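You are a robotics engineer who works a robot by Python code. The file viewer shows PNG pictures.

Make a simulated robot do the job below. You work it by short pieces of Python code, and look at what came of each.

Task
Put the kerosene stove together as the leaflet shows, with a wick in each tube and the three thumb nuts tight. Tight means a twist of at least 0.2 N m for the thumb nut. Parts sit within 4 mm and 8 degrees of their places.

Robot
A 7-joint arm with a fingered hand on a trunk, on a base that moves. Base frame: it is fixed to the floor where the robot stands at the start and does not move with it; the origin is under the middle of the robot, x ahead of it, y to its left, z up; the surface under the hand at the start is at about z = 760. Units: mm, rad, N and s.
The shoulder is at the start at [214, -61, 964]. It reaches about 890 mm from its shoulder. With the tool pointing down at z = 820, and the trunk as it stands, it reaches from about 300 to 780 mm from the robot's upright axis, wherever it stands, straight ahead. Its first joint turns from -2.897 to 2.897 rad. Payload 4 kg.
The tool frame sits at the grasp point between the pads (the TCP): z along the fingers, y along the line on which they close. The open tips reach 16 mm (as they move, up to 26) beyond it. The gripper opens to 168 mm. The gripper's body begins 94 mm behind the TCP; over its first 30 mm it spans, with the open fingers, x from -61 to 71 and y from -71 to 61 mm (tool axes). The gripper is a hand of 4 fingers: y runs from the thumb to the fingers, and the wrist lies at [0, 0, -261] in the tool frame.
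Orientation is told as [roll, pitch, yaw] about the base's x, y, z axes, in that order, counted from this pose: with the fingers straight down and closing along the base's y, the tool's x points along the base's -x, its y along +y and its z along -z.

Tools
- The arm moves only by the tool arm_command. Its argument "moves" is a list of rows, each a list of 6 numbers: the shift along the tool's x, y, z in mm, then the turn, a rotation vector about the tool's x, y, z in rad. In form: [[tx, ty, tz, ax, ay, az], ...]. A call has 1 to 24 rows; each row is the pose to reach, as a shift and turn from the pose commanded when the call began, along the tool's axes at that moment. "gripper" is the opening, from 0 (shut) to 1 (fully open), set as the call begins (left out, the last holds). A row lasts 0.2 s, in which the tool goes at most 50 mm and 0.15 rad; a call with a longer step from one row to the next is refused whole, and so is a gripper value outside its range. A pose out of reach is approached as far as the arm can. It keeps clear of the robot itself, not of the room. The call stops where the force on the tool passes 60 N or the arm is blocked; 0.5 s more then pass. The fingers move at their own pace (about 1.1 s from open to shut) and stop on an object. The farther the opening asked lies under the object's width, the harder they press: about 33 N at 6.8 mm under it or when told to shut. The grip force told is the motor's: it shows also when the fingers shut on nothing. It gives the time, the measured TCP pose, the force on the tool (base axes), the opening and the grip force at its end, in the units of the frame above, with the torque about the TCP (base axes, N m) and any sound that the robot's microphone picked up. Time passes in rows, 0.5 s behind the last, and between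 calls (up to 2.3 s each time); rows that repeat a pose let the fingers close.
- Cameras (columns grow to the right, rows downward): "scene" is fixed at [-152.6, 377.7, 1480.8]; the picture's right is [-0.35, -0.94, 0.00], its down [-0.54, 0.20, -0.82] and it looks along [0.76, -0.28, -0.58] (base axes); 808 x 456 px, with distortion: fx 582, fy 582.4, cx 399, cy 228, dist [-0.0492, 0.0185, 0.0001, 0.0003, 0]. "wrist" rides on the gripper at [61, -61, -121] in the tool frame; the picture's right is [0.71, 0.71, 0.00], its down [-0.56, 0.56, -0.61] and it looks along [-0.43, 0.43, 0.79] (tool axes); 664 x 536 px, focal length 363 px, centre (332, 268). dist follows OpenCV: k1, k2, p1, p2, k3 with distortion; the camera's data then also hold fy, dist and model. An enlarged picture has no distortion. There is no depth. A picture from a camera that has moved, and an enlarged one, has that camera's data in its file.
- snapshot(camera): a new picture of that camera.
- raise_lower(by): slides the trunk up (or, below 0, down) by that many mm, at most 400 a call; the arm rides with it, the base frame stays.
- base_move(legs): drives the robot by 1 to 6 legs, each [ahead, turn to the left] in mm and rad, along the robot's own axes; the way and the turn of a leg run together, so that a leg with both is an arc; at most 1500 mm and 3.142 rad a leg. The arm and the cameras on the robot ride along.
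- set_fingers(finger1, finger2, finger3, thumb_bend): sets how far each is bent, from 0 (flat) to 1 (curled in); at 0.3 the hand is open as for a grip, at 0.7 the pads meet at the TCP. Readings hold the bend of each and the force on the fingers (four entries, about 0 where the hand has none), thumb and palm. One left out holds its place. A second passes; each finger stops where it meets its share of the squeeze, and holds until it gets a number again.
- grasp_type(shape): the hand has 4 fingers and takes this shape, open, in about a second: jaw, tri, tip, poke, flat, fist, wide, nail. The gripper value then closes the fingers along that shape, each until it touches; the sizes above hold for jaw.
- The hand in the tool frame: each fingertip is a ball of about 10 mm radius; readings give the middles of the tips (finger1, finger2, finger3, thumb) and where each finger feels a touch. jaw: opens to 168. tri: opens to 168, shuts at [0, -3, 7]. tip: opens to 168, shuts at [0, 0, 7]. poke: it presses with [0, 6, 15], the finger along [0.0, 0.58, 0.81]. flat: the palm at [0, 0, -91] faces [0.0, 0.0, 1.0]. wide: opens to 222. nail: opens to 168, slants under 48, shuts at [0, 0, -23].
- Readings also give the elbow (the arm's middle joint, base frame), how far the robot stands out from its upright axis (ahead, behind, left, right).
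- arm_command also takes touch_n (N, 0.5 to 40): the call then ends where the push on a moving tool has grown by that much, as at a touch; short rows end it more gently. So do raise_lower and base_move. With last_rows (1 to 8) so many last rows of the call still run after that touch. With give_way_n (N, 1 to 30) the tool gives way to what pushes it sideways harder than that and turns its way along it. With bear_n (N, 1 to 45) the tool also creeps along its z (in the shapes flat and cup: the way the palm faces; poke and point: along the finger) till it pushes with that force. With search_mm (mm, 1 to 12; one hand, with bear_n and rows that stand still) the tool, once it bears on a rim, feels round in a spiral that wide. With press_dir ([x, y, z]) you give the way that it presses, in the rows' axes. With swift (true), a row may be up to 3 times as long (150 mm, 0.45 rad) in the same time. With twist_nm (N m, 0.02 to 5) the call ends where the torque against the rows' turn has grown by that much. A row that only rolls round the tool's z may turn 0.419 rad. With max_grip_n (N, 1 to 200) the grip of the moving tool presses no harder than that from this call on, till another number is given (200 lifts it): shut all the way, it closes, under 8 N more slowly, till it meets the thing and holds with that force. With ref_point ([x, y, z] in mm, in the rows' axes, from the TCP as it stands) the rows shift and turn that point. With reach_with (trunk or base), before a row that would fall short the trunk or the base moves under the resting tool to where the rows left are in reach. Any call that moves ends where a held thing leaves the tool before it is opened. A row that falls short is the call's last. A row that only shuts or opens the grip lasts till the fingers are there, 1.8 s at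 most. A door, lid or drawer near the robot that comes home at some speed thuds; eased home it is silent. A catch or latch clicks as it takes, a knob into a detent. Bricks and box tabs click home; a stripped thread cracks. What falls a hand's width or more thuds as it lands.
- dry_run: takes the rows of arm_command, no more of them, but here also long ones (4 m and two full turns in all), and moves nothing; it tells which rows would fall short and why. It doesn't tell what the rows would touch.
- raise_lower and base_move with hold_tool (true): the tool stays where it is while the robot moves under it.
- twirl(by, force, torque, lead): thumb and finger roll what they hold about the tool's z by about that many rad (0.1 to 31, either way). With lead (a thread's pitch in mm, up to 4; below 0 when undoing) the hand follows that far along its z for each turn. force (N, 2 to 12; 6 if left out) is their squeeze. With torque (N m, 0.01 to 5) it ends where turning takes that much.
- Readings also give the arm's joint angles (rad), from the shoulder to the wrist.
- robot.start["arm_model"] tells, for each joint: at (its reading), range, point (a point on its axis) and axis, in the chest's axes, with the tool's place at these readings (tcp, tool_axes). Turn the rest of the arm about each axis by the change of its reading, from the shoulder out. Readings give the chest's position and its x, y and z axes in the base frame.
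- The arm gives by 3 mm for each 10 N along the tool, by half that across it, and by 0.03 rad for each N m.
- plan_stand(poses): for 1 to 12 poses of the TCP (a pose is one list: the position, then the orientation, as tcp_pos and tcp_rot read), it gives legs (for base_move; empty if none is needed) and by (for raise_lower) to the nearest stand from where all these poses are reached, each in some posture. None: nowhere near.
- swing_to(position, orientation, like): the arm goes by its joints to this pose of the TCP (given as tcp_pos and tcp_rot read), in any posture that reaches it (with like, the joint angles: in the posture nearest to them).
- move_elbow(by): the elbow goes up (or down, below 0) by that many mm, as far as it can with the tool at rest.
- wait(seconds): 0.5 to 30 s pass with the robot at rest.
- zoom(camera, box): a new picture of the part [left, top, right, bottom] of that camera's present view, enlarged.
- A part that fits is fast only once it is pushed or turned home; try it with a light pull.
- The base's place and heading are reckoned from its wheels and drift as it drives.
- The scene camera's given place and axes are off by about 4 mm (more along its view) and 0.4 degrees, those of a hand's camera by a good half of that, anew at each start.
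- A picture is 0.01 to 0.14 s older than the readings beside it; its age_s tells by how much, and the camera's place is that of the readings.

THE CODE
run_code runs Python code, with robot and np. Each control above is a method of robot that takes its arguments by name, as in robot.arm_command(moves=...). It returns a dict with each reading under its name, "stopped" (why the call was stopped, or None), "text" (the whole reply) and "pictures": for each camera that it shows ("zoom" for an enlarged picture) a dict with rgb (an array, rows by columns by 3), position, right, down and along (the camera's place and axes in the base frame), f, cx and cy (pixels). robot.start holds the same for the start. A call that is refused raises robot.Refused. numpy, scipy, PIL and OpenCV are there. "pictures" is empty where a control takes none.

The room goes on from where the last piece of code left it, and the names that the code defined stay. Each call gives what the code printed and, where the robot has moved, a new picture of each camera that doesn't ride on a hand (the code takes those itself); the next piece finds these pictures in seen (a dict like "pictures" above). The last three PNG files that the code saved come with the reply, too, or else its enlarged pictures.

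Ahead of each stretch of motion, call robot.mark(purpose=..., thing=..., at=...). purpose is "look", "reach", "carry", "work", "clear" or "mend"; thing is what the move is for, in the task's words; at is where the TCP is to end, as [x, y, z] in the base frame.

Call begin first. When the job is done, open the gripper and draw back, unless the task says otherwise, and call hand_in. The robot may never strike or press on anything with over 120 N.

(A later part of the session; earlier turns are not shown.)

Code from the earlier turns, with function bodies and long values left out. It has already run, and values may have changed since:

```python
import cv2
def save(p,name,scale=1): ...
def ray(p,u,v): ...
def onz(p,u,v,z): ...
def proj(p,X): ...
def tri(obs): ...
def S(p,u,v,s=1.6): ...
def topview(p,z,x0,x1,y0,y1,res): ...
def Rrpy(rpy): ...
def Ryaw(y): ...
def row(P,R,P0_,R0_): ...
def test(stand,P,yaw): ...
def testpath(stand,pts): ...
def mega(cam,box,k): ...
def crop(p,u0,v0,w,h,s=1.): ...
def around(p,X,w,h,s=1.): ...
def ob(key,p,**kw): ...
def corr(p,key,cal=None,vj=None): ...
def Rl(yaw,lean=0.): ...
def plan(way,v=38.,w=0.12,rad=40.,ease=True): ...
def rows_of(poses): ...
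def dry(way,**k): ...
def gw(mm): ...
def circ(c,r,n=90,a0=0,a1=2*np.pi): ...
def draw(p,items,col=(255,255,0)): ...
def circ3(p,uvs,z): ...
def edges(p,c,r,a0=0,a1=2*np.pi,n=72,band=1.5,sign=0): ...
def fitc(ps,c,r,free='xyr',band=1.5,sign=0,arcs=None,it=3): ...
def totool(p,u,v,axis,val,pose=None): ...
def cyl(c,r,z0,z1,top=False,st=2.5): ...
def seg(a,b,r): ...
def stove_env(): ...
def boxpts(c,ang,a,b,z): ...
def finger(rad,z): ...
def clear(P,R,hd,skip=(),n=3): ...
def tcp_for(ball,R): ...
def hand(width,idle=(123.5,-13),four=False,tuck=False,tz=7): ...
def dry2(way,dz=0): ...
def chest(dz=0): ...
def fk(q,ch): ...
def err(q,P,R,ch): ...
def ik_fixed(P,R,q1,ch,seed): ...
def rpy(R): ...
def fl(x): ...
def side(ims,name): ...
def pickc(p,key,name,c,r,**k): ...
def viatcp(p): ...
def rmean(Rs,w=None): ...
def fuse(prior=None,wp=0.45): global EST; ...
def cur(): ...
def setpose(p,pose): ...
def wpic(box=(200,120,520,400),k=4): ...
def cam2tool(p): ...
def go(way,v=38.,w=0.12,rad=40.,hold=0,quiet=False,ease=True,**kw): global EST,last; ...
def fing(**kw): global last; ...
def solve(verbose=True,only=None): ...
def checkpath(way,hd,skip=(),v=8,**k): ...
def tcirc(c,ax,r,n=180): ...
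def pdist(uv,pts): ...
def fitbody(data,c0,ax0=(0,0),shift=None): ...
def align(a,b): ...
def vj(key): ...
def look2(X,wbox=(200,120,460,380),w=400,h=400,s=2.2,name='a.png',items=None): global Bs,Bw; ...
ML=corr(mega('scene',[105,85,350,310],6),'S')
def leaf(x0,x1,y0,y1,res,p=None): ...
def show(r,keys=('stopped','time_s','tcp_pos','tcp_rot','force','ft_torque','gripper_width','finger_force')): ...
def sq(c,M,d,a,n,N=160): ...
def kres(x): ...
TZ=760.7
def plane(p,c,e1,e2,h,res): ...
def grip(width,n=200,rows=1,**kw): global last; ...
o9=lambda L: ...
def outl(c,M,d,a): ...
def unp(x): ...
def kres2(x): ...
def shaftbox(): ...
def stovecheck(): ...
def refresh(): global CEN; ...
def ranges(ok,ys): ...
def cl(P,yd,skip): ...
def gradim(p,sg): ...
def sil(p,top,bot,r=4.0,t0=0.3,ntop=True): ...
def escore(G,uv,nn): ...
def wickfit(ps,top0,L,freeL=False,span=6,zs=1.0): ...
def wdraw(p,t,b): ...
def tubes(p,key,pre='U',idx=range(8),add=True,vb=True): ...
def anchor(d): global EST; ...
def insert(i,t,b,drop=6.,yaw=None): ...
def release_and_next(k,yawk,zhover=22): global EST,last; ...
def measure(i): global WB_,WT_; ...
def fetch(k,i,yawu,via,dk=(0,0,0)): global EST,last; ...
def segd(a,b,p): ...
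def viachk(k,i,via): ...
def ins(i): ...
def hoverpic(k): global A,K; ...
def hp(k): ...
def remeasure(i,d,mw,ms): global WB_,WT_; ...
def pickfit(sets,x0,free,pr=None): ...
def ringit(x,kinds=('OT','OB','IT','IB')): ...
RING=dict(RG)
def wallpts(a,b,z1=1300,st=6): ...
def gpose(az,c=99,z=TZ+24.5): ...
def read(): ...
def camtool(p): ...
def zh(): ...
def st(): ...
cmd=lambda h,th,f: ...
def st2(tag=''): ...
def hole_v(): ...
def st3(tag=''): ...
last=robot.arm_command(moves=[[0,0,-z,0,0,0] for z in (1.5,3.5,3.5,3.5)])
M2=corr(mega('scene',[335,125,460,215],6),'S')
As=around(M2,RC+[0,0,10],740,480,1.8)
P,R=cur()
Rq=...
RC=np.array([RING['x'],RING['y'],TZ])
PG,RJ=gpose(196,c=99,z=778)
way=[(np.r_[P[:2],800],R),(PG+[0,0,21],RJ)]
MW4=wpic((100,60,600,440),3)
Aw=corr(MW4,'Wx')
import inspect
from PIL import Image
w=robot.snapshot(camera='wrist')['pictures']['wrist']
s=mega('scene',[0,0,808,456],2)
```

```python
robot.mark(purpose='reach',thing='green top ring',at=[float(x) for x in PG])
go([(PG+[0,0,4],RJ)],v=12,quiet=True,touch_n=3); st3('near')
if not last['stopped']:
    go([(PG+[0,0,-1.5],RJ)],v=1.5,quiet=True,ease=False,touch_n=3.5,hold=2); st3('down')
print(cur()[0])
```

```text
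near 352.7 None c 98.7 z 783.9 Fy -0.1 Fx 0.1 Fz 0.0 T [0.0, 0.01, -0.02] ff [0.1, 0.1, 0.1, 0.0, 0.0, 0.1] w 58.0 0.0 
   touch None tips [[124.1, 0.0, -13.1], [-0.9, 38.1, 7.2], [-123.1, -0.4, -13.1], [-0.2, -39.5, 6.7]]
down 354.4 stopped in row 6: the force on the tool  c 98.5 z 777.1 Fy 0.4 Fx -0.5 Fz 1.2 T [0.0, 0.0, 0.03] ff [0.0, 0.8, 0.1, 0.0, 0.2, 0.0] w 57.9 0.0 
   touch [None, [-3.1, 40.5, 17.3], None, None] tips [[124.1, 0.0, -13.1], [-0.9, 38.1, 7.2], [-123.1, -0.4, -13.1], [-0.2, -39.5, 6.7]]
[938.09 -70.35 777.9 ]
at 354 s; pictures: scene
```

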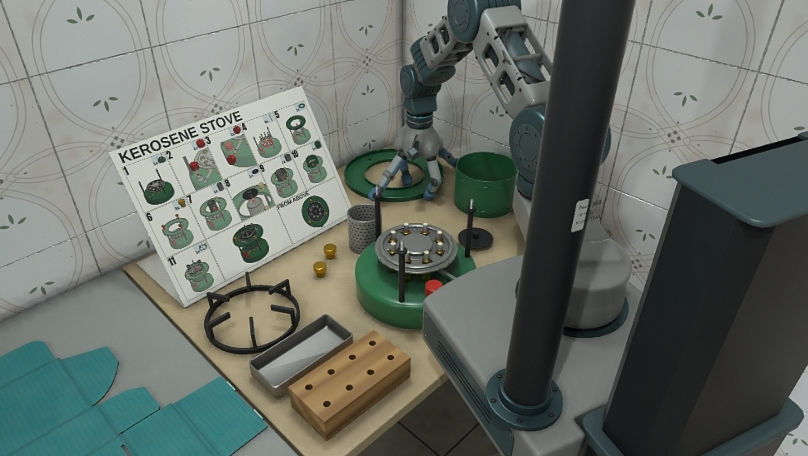

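```python
last=robot.arm_command(moves=[[0,0,0.6,0,0,0]]*8,gripper=0.0,max_grip_n=14); fuse(None); st3('shut')
w=wpic((150,100,550,450),3); save(w,'w.png')
```

```text
shut 356.6 None c 97.9 z 781.5 Fy -1.4 Fx 0.4 Fz 7.39 T [-0.08, 0.3, -0.05] ff [0.0, 8.5, 0.0, 0.0, 19.2, 0.0] w 43.3 14.5 
   touch [None, [5.0, 26.1, 16.0], None, [-0.7, -23.9, 10.0]] tips [[102.1, 0.3, 3.3], [0.2, 26.6, 5.0], [-106.0, 0.6, 1.4], [-0.4, -23.9, 3.0]]
at 357 s; pictures: scene, w.png
```

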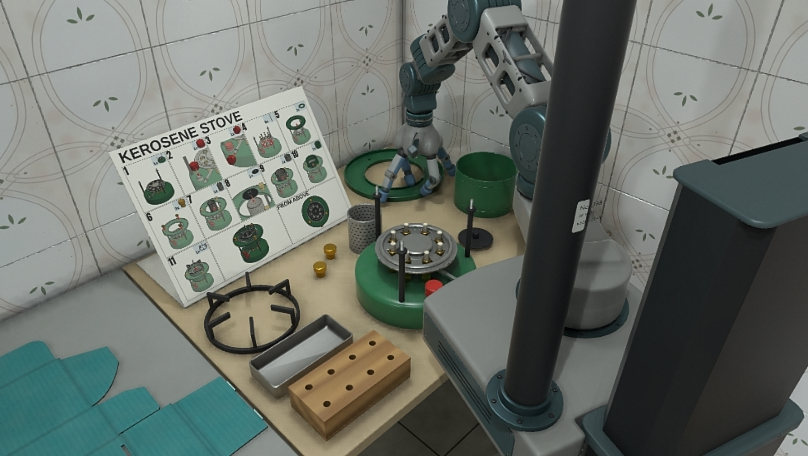

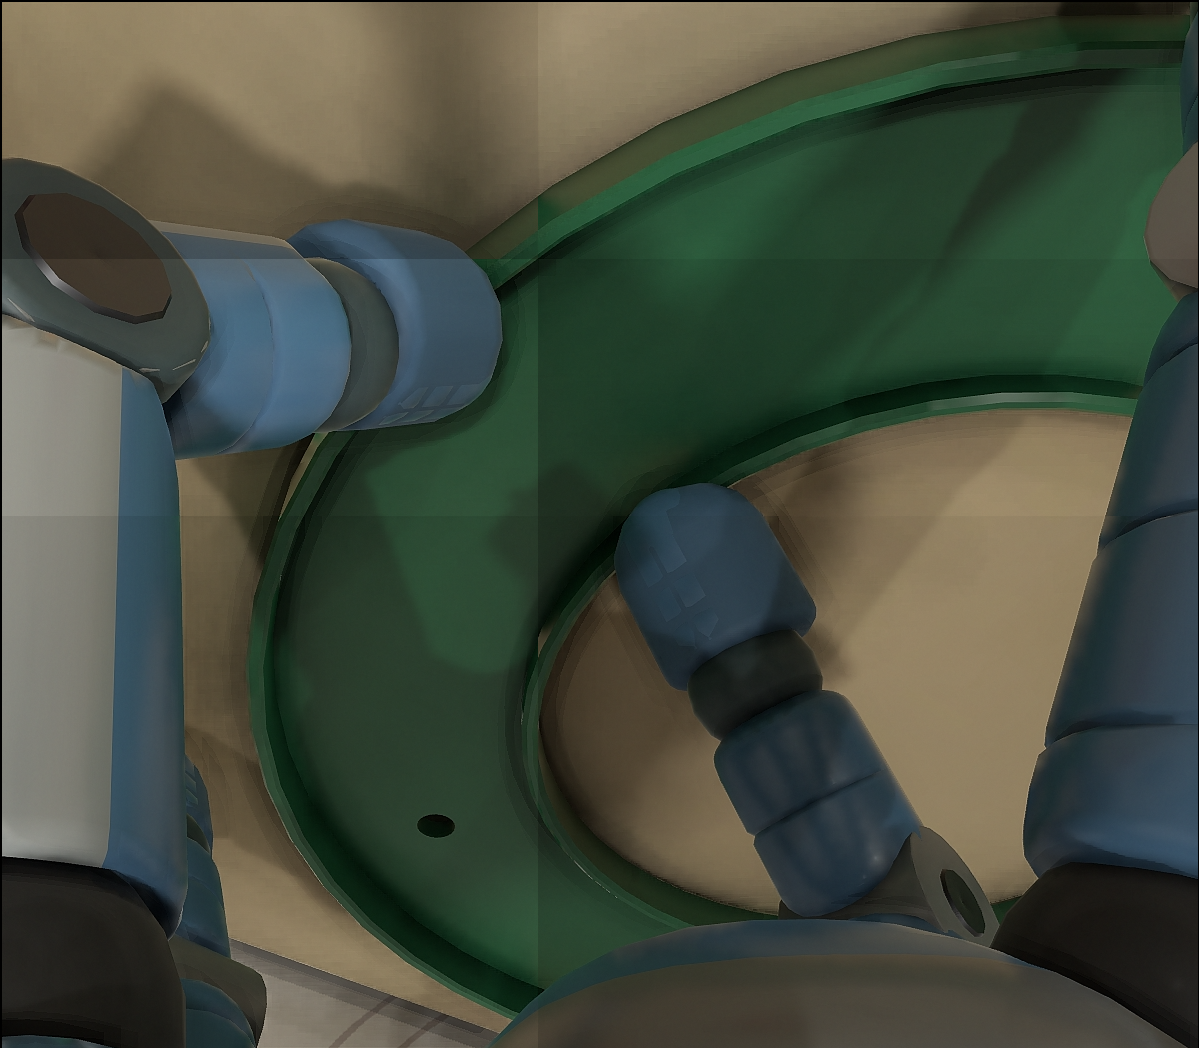

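```python
z=robot.zoom(camera='scene',box=[380,150,470,210])['pictures']['zoom']; save(z,'z.png',1.6)
print(z['rgb'].shape)
w2=robot.zoom(camera='wrist',box=[200,150,340,270])['pictures']['zoom']; save(w2,'w2.png',1.5)
last=robot.wait(seconds=0.5); st3('wait'); print(last['bend'])
```

```text
(455, 808, 3)
wait 357.1 None c 98.0 z 781.5 Fy -1.8 Fx 0.4 Fz 11.57 T [-0.08, 0.28, -0.09] ff [0.1, 8.4, 0.0, 0.0, 19.2, 0.0] w 43.3 14.1 
   touch [None, [4.6, 27.0, 16.1], None, [-0.8, -23.9, 10.1]] tips [[99.8, 0.2, 3.8], [0.2, 26.6, 5.0], [-103.0, 0.6, 1.8], [-0.4, -23.9, 3.0]]
[0.25, 0.62, 0.22, 0.6]
at 357 s; pictures: scene, z.png, w2.png
```

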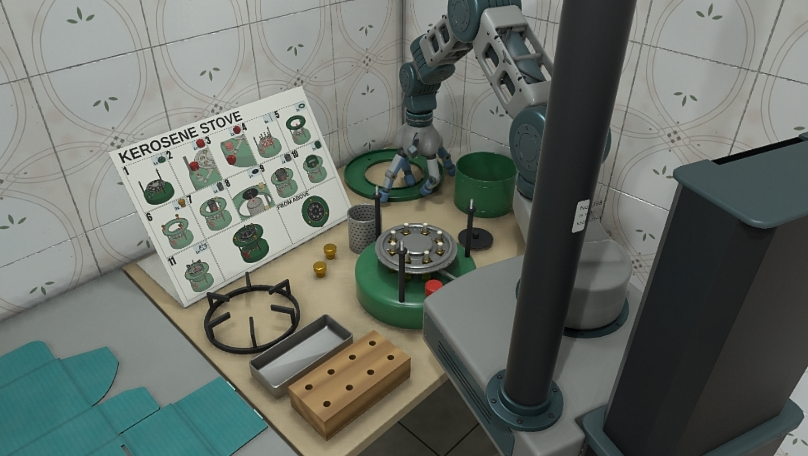

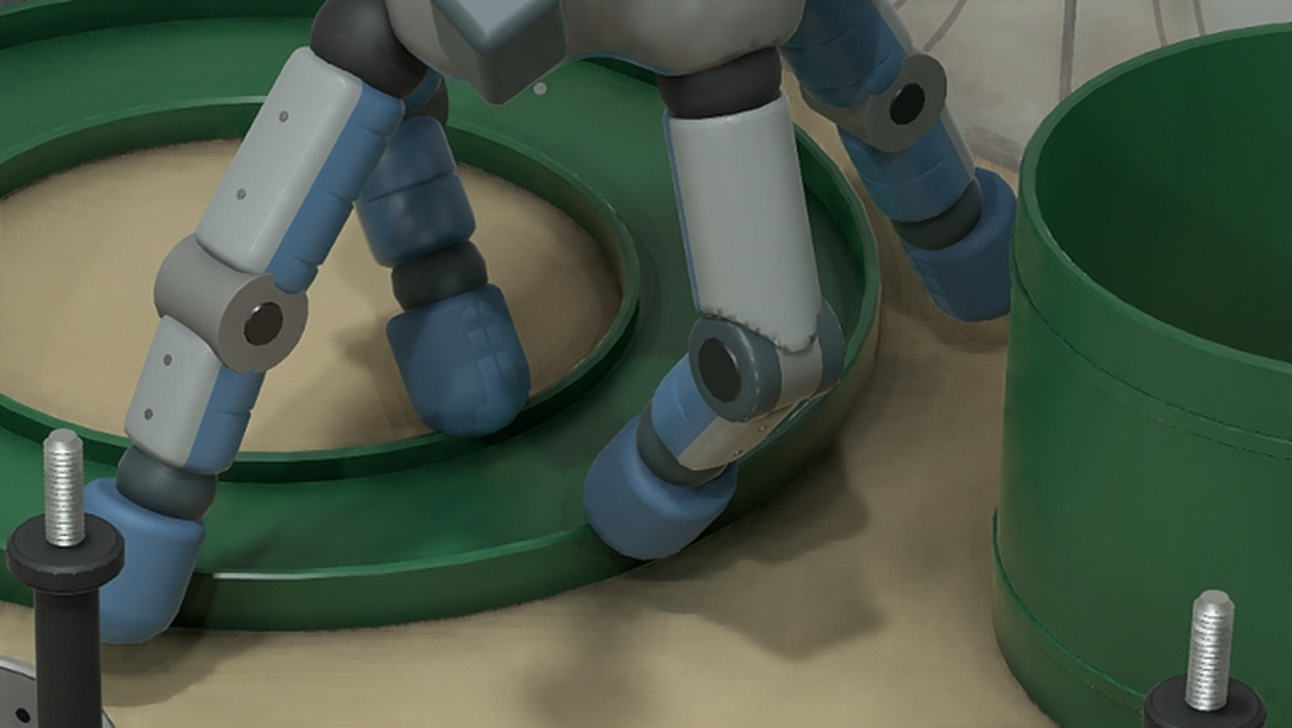

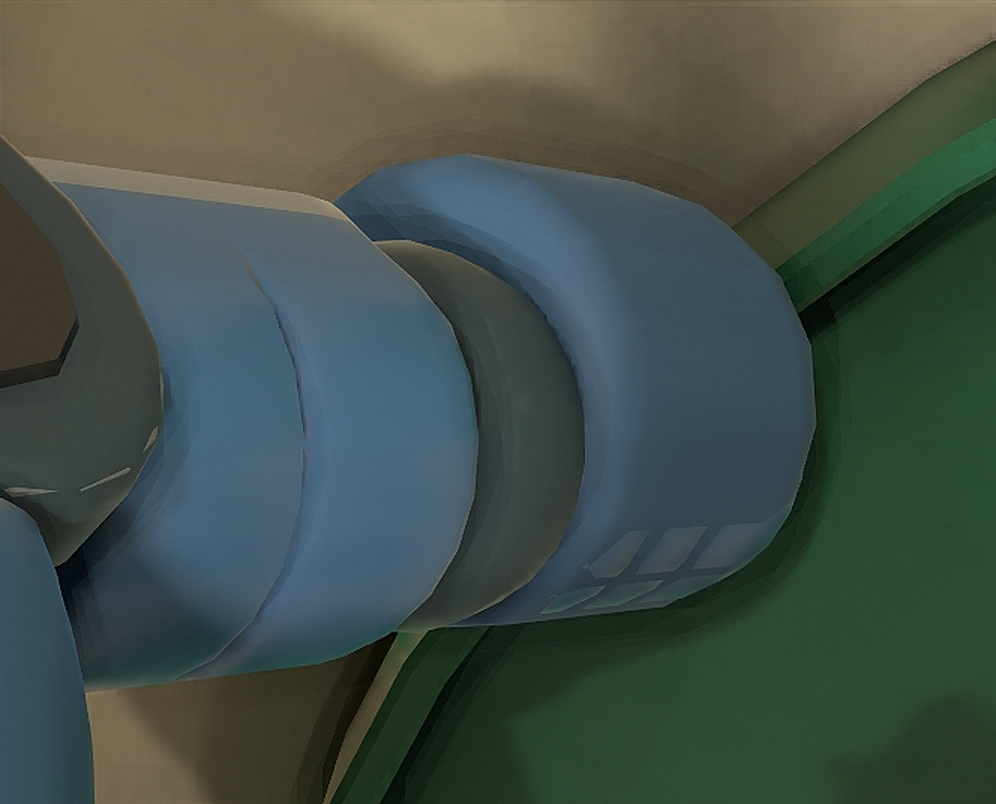

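```python
robot.mark(purpose='mend',thing='green top ring',at=[float(x) for x in PG])
last=robot.arm_command(moves=[[0,0,0,0,0,0]]*3,gripper=gw(58),max_grip_n=5); fuse(None); st3('open')
print(cur()[0])
w=wpic((150,100,550,450),3); w['rgb']=draw(corr(w,'Wx'),ringit(RING)); save(w,'w.png')
```

```text
open 359.4 None c 97.1 z 782.6 Fy 0.0 Fx 0.1 Fz 1.34 T [0.02, 0.01, 0.0] ff [0.0, 0.0, 0.0, 0.0, 0.0, 0.0] w 56.0 0.0 
   touch None tips [[123.9, 0.4, -12.0], [0.4, 37.7, 6.3], [-124.5, -0.2, -12.3], [0.2, -39.5, 7.7]]
[938.51 -69.39 782.76]
at 359 s; pictures: scene, w.png
```

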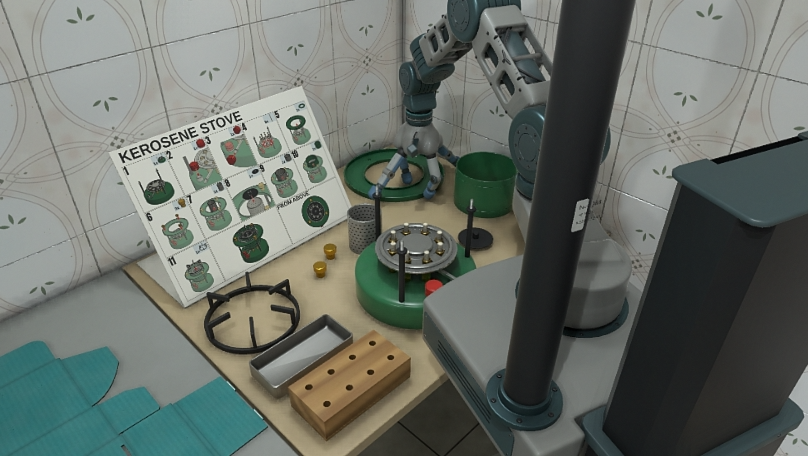

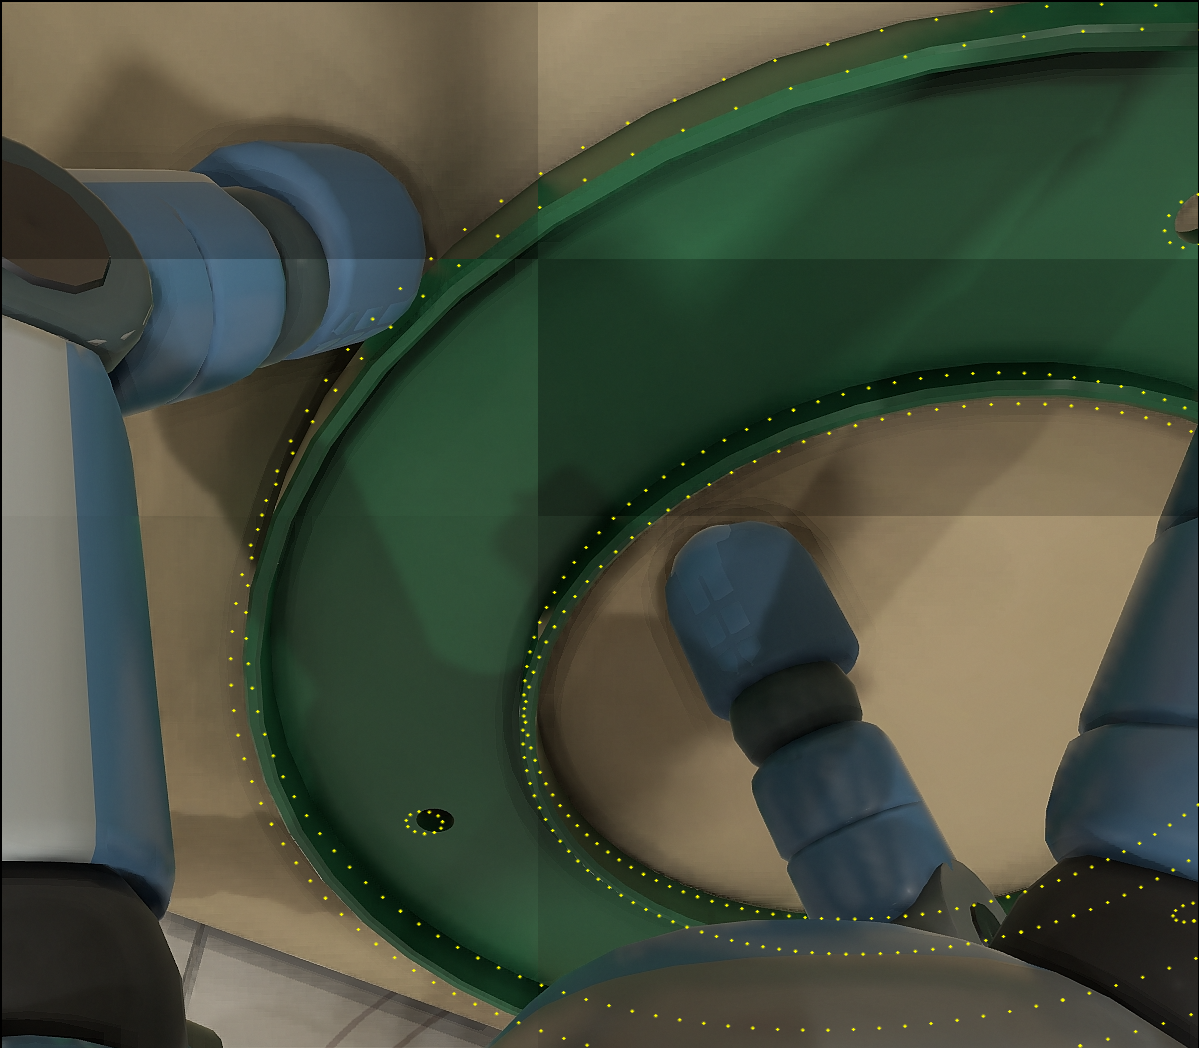

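```python
P=cur()[0]; P1=np.array([P[0],P[1],775.5])
go([(P1,RJ)],v=2.5,quiet=True,ease=False,hold=3); st3('down')
last=robot.arm_command(moves=[[0,0,0,0,0,0]]*8,gripper=gw(48),max_grip_n=5); st3('48'); print(last['force'],last['bend'])
w=wpic((150,100,550,450),3); save(w,'w.png')
```

```text
down 360.8 None c 97.4 z 777.7 Fy -1.0 Fx 0.9 Fz 18.56 T [-0.04, 0.3, -0.05] ff [0.0, 5.5, 0.0, 0.0, 12.9, 0.1] w 59.2 0.1 
   touch [None, [0.8, 40.0, 17.1], None, [0.4, -40.3, 16.8]] tips [[123.9, 0.4, -12.0], [0.3, 38.3, 5.9], [-124.5, -0.2, -12.3], [-0.1, -37.1, 6.2]]
48 362.6 None c 98.3 z 777.1 Fy -1.9 Fx 0.4 Fz 17.45 T [-0.09, 0.3, -0.02] ff [0.1, 6.3, 0.0, 0.0, 13.3, 0.0] w 52.2 5.6 
   touch [None, [-0.5, 30.4, 14.2], None, [-0.1, -34.0, 14.3]] tips [[104.6, -0.2, 1.3], [-0.3, 33.2, 5.3], [-103.8, -0.5, 2.0], [-0.4, -34.0, 6.8]]
[-0.9, -0.3, 15.0] [0.21, 0.6, 0.22, 0.57]
at 363 s; pictures: scene, w.png
```

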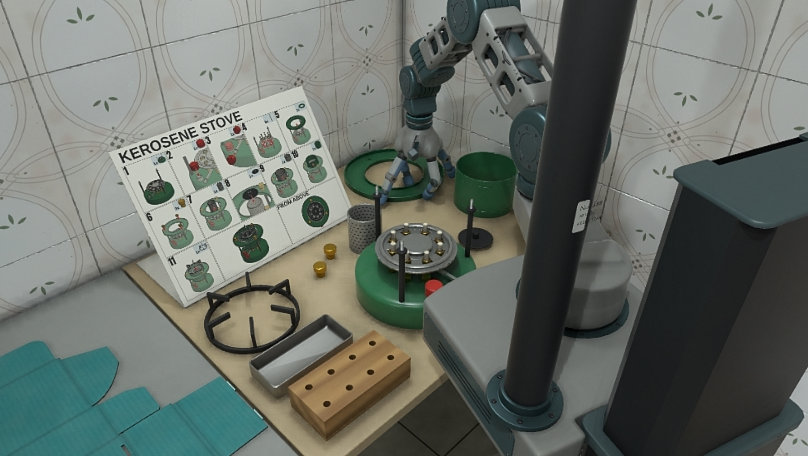

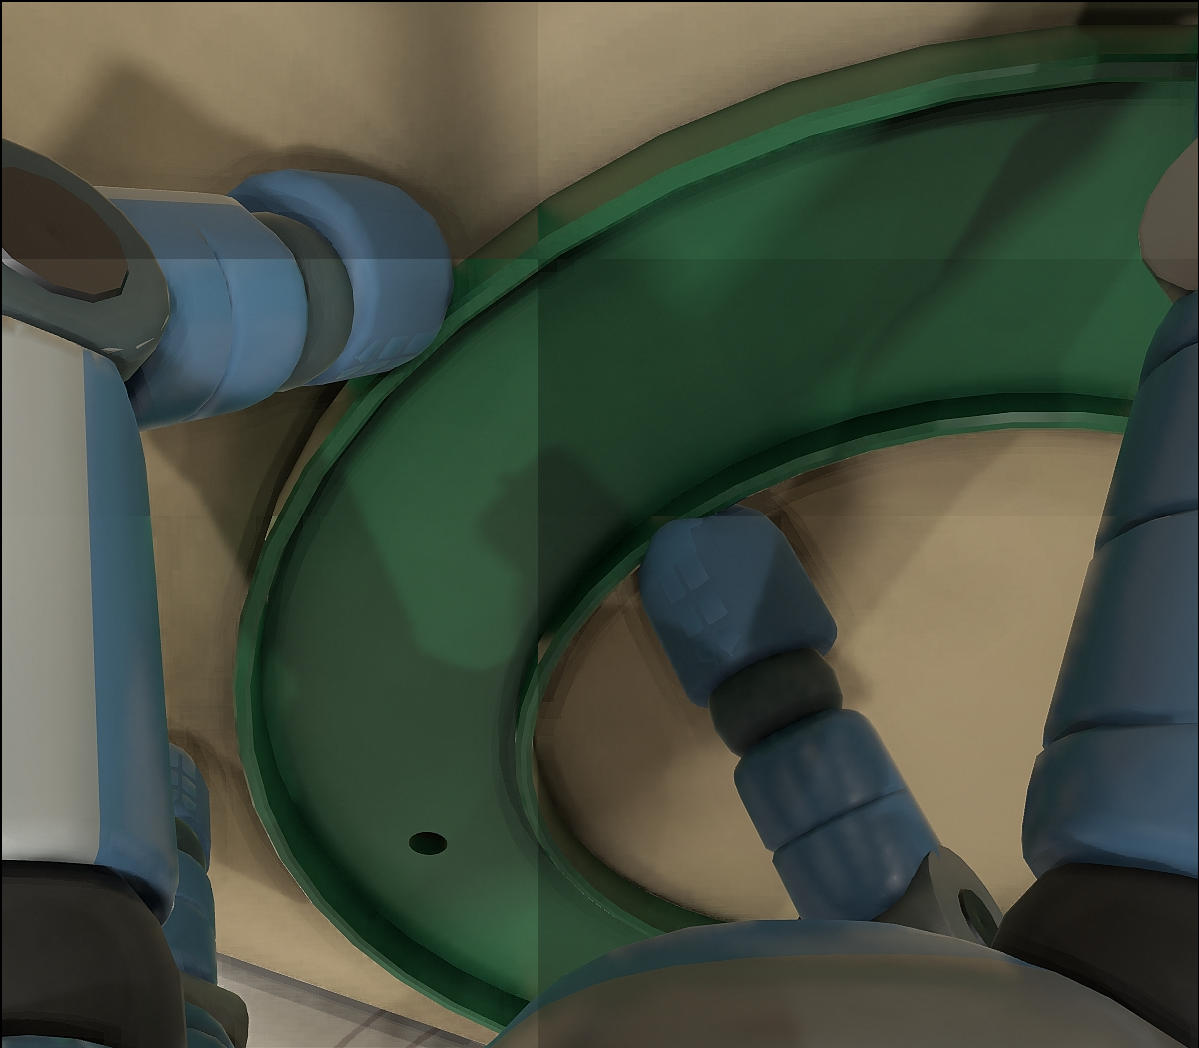

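```python
robot.mark(purpose='carry',thing='green top ring',at=[938.,-70.,795.])
def rel(d,n=4,hold=3,tag='',**kw):
    global last
    d=np.array(list(d)+[0]*(6-len(d)),float)
    last=robot.arm_command(moves=[list(d*(i+1)/n) for i in range(n)]+[list(d)]*hold,**kw); fuse(None); st3(tag)
rel([0,0,-7],n=4,tag='up7')
if last.get('touch') and last['touch'][1] and last['touch'][3] and last['fingertips'][1][1]-last['fingertips'][3][1]>60:
    rel([0,0,-7],n=4,tag='up14')
w=wpic((150,100,550,450),3); save(w,'w.png')
z=robot.zoom(camera='scene',box=[340,130,470,210])['pictures']['zoom']; save(z,'z.png',1.6)
```

```text
up7 364.1 None c 99.5 z 776.8 Fy 0.0 Fx -0.3 Fz 0.73 T [0.02, 0.01, -0.02] ff [0.0, 2.9, 0.0, 0.0, 3.9, 0.0] w 49.7 5.1 
   touch [None, [0.1, 26.0, 7.5], None, [1.0, -27.8, 8.9]] tips [[104.6, -0.2, 1.3], [0.0, 30.9, 6.6], [-101.7, -0.5, 1.5], [-0.7, -32.8, 5.4]]
up14 365.8 stopped in row 7: the held thing left th c 98.6 z 784.6 Fy 0.1 Fx -0.5 Fz 0.47 T [-0.02, 0.0, -0.04] ff [0.0, 0.0, 0.0, 0.0, 0.0, 0.1] w 48.9 0.0 
   touch None tips [[124.6, -0.7, -11.9], [0.3, 33.0, 5.7], [-123.9, 0.7, -12.2], [0.7, -34.3, 6.7]]
at 366 s; pictures: scene, w.png, z.png
```

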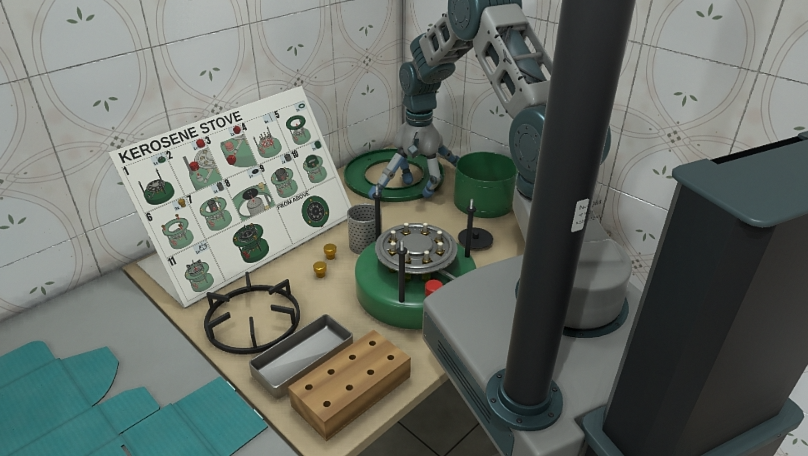

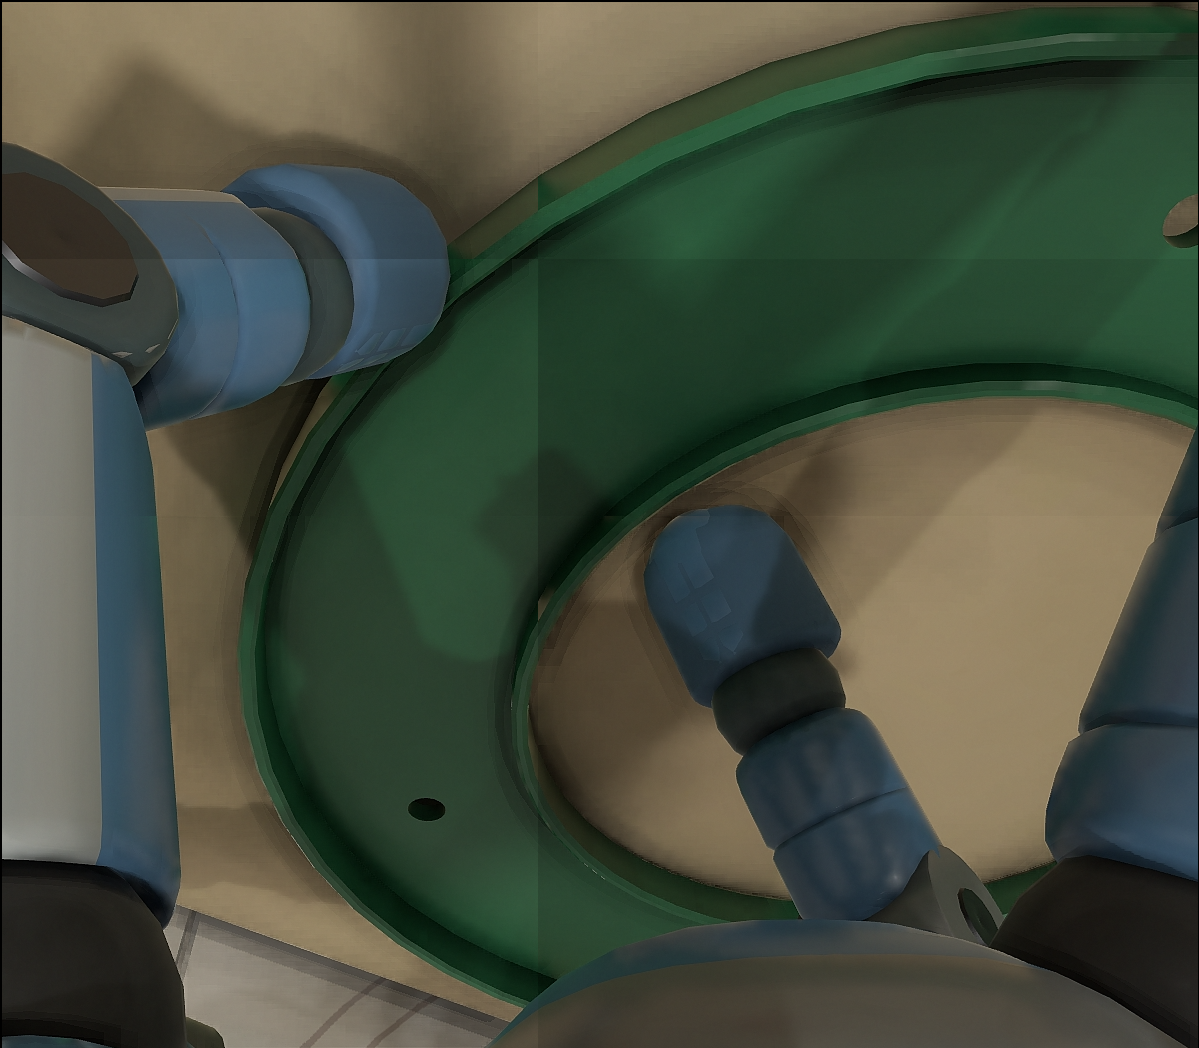

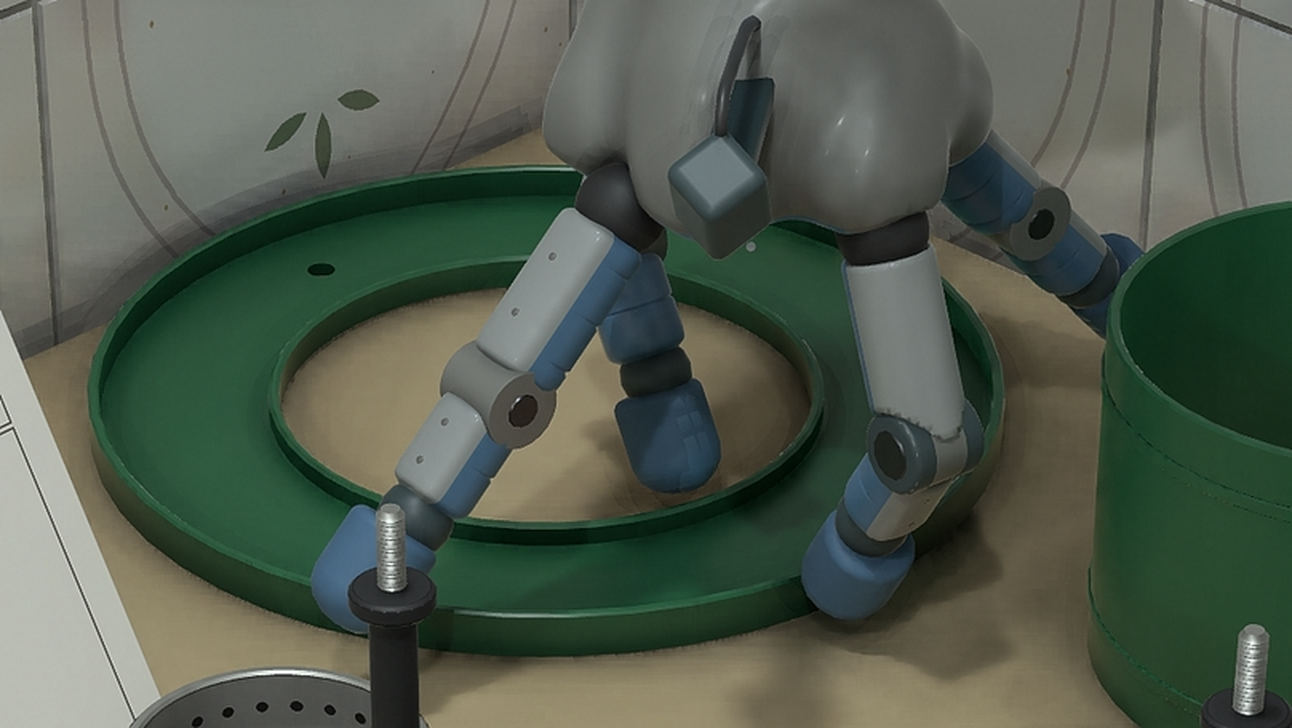

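```python
robot.mark(purpose='mend',thing='green top ring',at=[938.,-70.,756.])
last=robot.grasp_type(shape='nail'); fuse(None); st3('nail')
last=robot.arm_command(moves=[[0,0,0,0,0,0]],gripper=gw(58),max_grip_n=14); fuse(None); st3('58'); print(last['bend'])
w=wpic((150,60,600,480),3); W_n1=w
w=dict(w); w['rgb']=draw(corr(w,'Wx'),ringit(RING)); save(w,'w.png')
z=robot.zoom(camera='scene',box=[360,140,470,210])['pictures']['zoom']; save(z,'z.png',1.6)
```

```text
nail 366.7 None c 98.7 z 784.6 Fy -0.3 Fx -0.5 Fz -0.5 T [-0.03, 0.01, -0.03] ff [0.0, 0.0, 0.1, 0.0, 0.0, 0.1] w 166.9 0.0 
   touch None tips [[124.6, -0.7, -11.9], [0.5, 91.3, 6.1], [-123.9, 0.7, -12.2], [0.1, -91.3, 8.0]]
58 368.9 None c 98.7 z 784.5 Fy -0.1 Fx 0.1 Fz 0.05 T [0.03, 0.0, -0.02] ff [0.1, 0.0, 0.1, 0.1, 0.0, 0.0] w 58.4 0.1 
   touch None tips [[124.6, -0.7, -11.9], [-0.8, 38.1, -9.9], [-123.9, 0.7, -12.2], [-0.5, -37.7, -11.0]]
[0.05, 0.59, 0.05, 0.45]
at 369 s; pictures: scene, w.png, z.png
```

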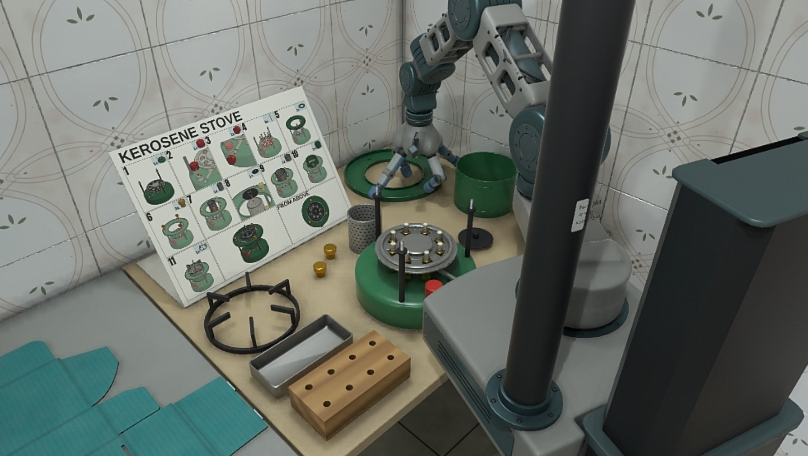

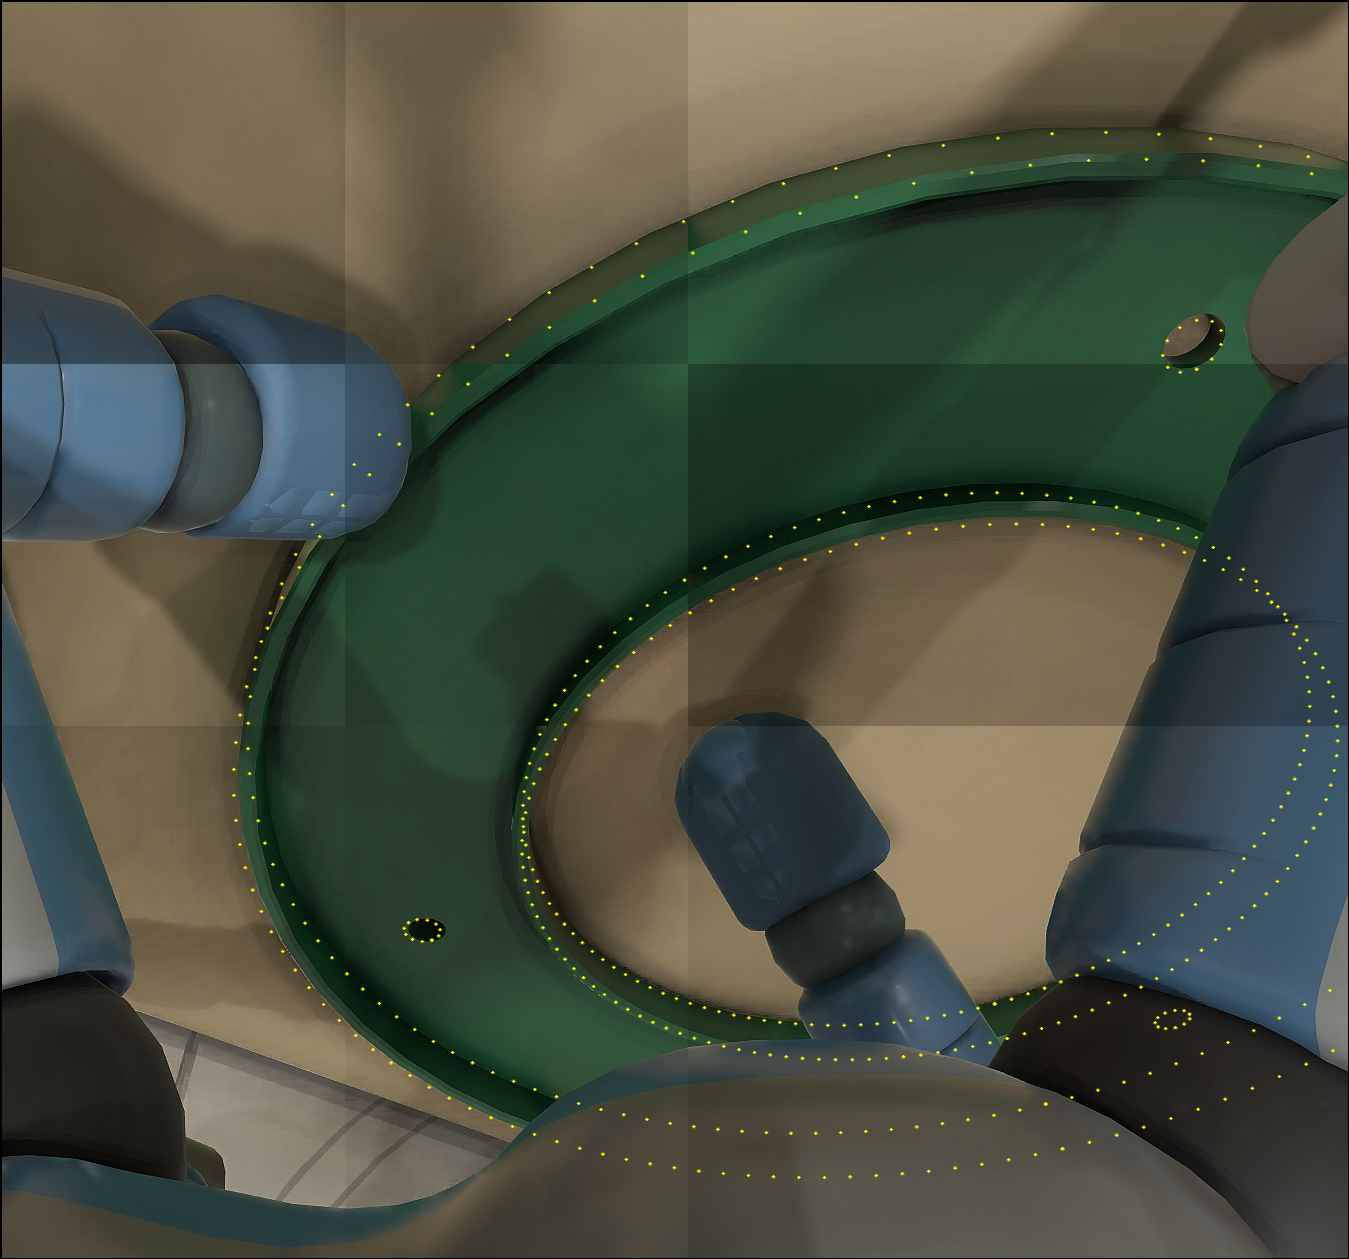

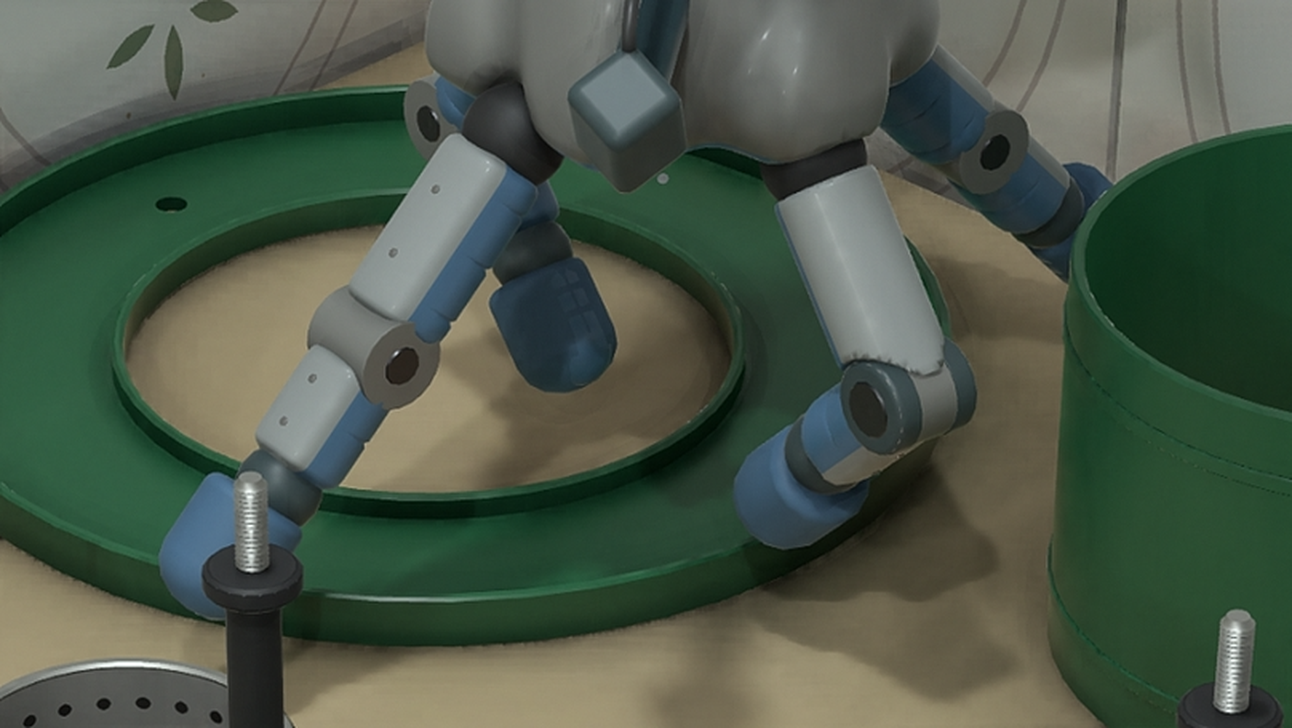

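```python
P=cur()[0]
go([(np.r_[P[:2],765.],RJ)],v=6,quiet=True,touch_n=3); st3('near')
if not last['stopped']:
    rel([0,0,8],n=6,hold=3,tag='down'); print(last['force'])
    t=last.get('touch')
    if t and t[1] and t[3]:
        rel([0,0,4.5],n=2,hold=5,tag='54',gripper=gw(54)); print(last['force'],last['bend'])
w=wpic((150,100,550,450),3); save(w,'w.png')
z=robot.zoom(camera='scene',box=[360,140,470,210])['pictures']['zoom']; save(z,'z.png',1.6)
```

```text
near 370.5 None c 99.0 z 764.6 Fy 0.4 Fx -0.1 Fz 0.1 T [0.0, -0.03, 0.01] ff [0.0, 0.1, 0.0, 0.0, 0.1, 0.1] w 58.0 0.1 
   touch None tips [[124.6, -0.7, -11.9], [-0.3, 38.3, -11.3], [-123.9, 0.7, -12.2], [-0.5, -37.7, -11.0]]
down 372.3 None c 98.3 z 759.4 Fy -1.2 Fx 0.3 Fz 6.47 T [-0.02, 0.08, -0.01] ff [0.1, 2.4, 0.0, 0.0, 4.0, 0.0] w 57.7 0.1 
   touch [None, [-1.0, 37.0, -0.2], None, [-0.6, -37.2, -0.1]] tips [[124.6, -0.7, -11.9], [-0.3, 38.3, -11.3], [-123.9, 0.7, -12.2], [-0.5, -37.7, -11.0]]
[-0.8, 0.0, 6.8]
54 373.6 stopped in row 5: the force on the tool  c 94.6 z 760.8 Fy -0.7 Fx -0.9 Fz 12.32 T [-0.08, 0.03, 0.04] ff [3.9, 0.0, 4.5, 0.1, 0.0, 0.0] w 34.9 7.8 
   touch [[113.0, 0.5, 1.8], None, [-112.6, 0.3, 1.9], None] tips [[113.1, -0.8, -3.5], [-0.1, 24.1, -25.7], [-113.1, 0.4, -4.7], [0.5, -27.3, -23.5]]
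[-1.1, 0.6, 8.5] [0.14, 0.71, 0.14, 0.45]
at 374 s; hardest force stop 104 N; pictures: scene, w.png, z.png
```

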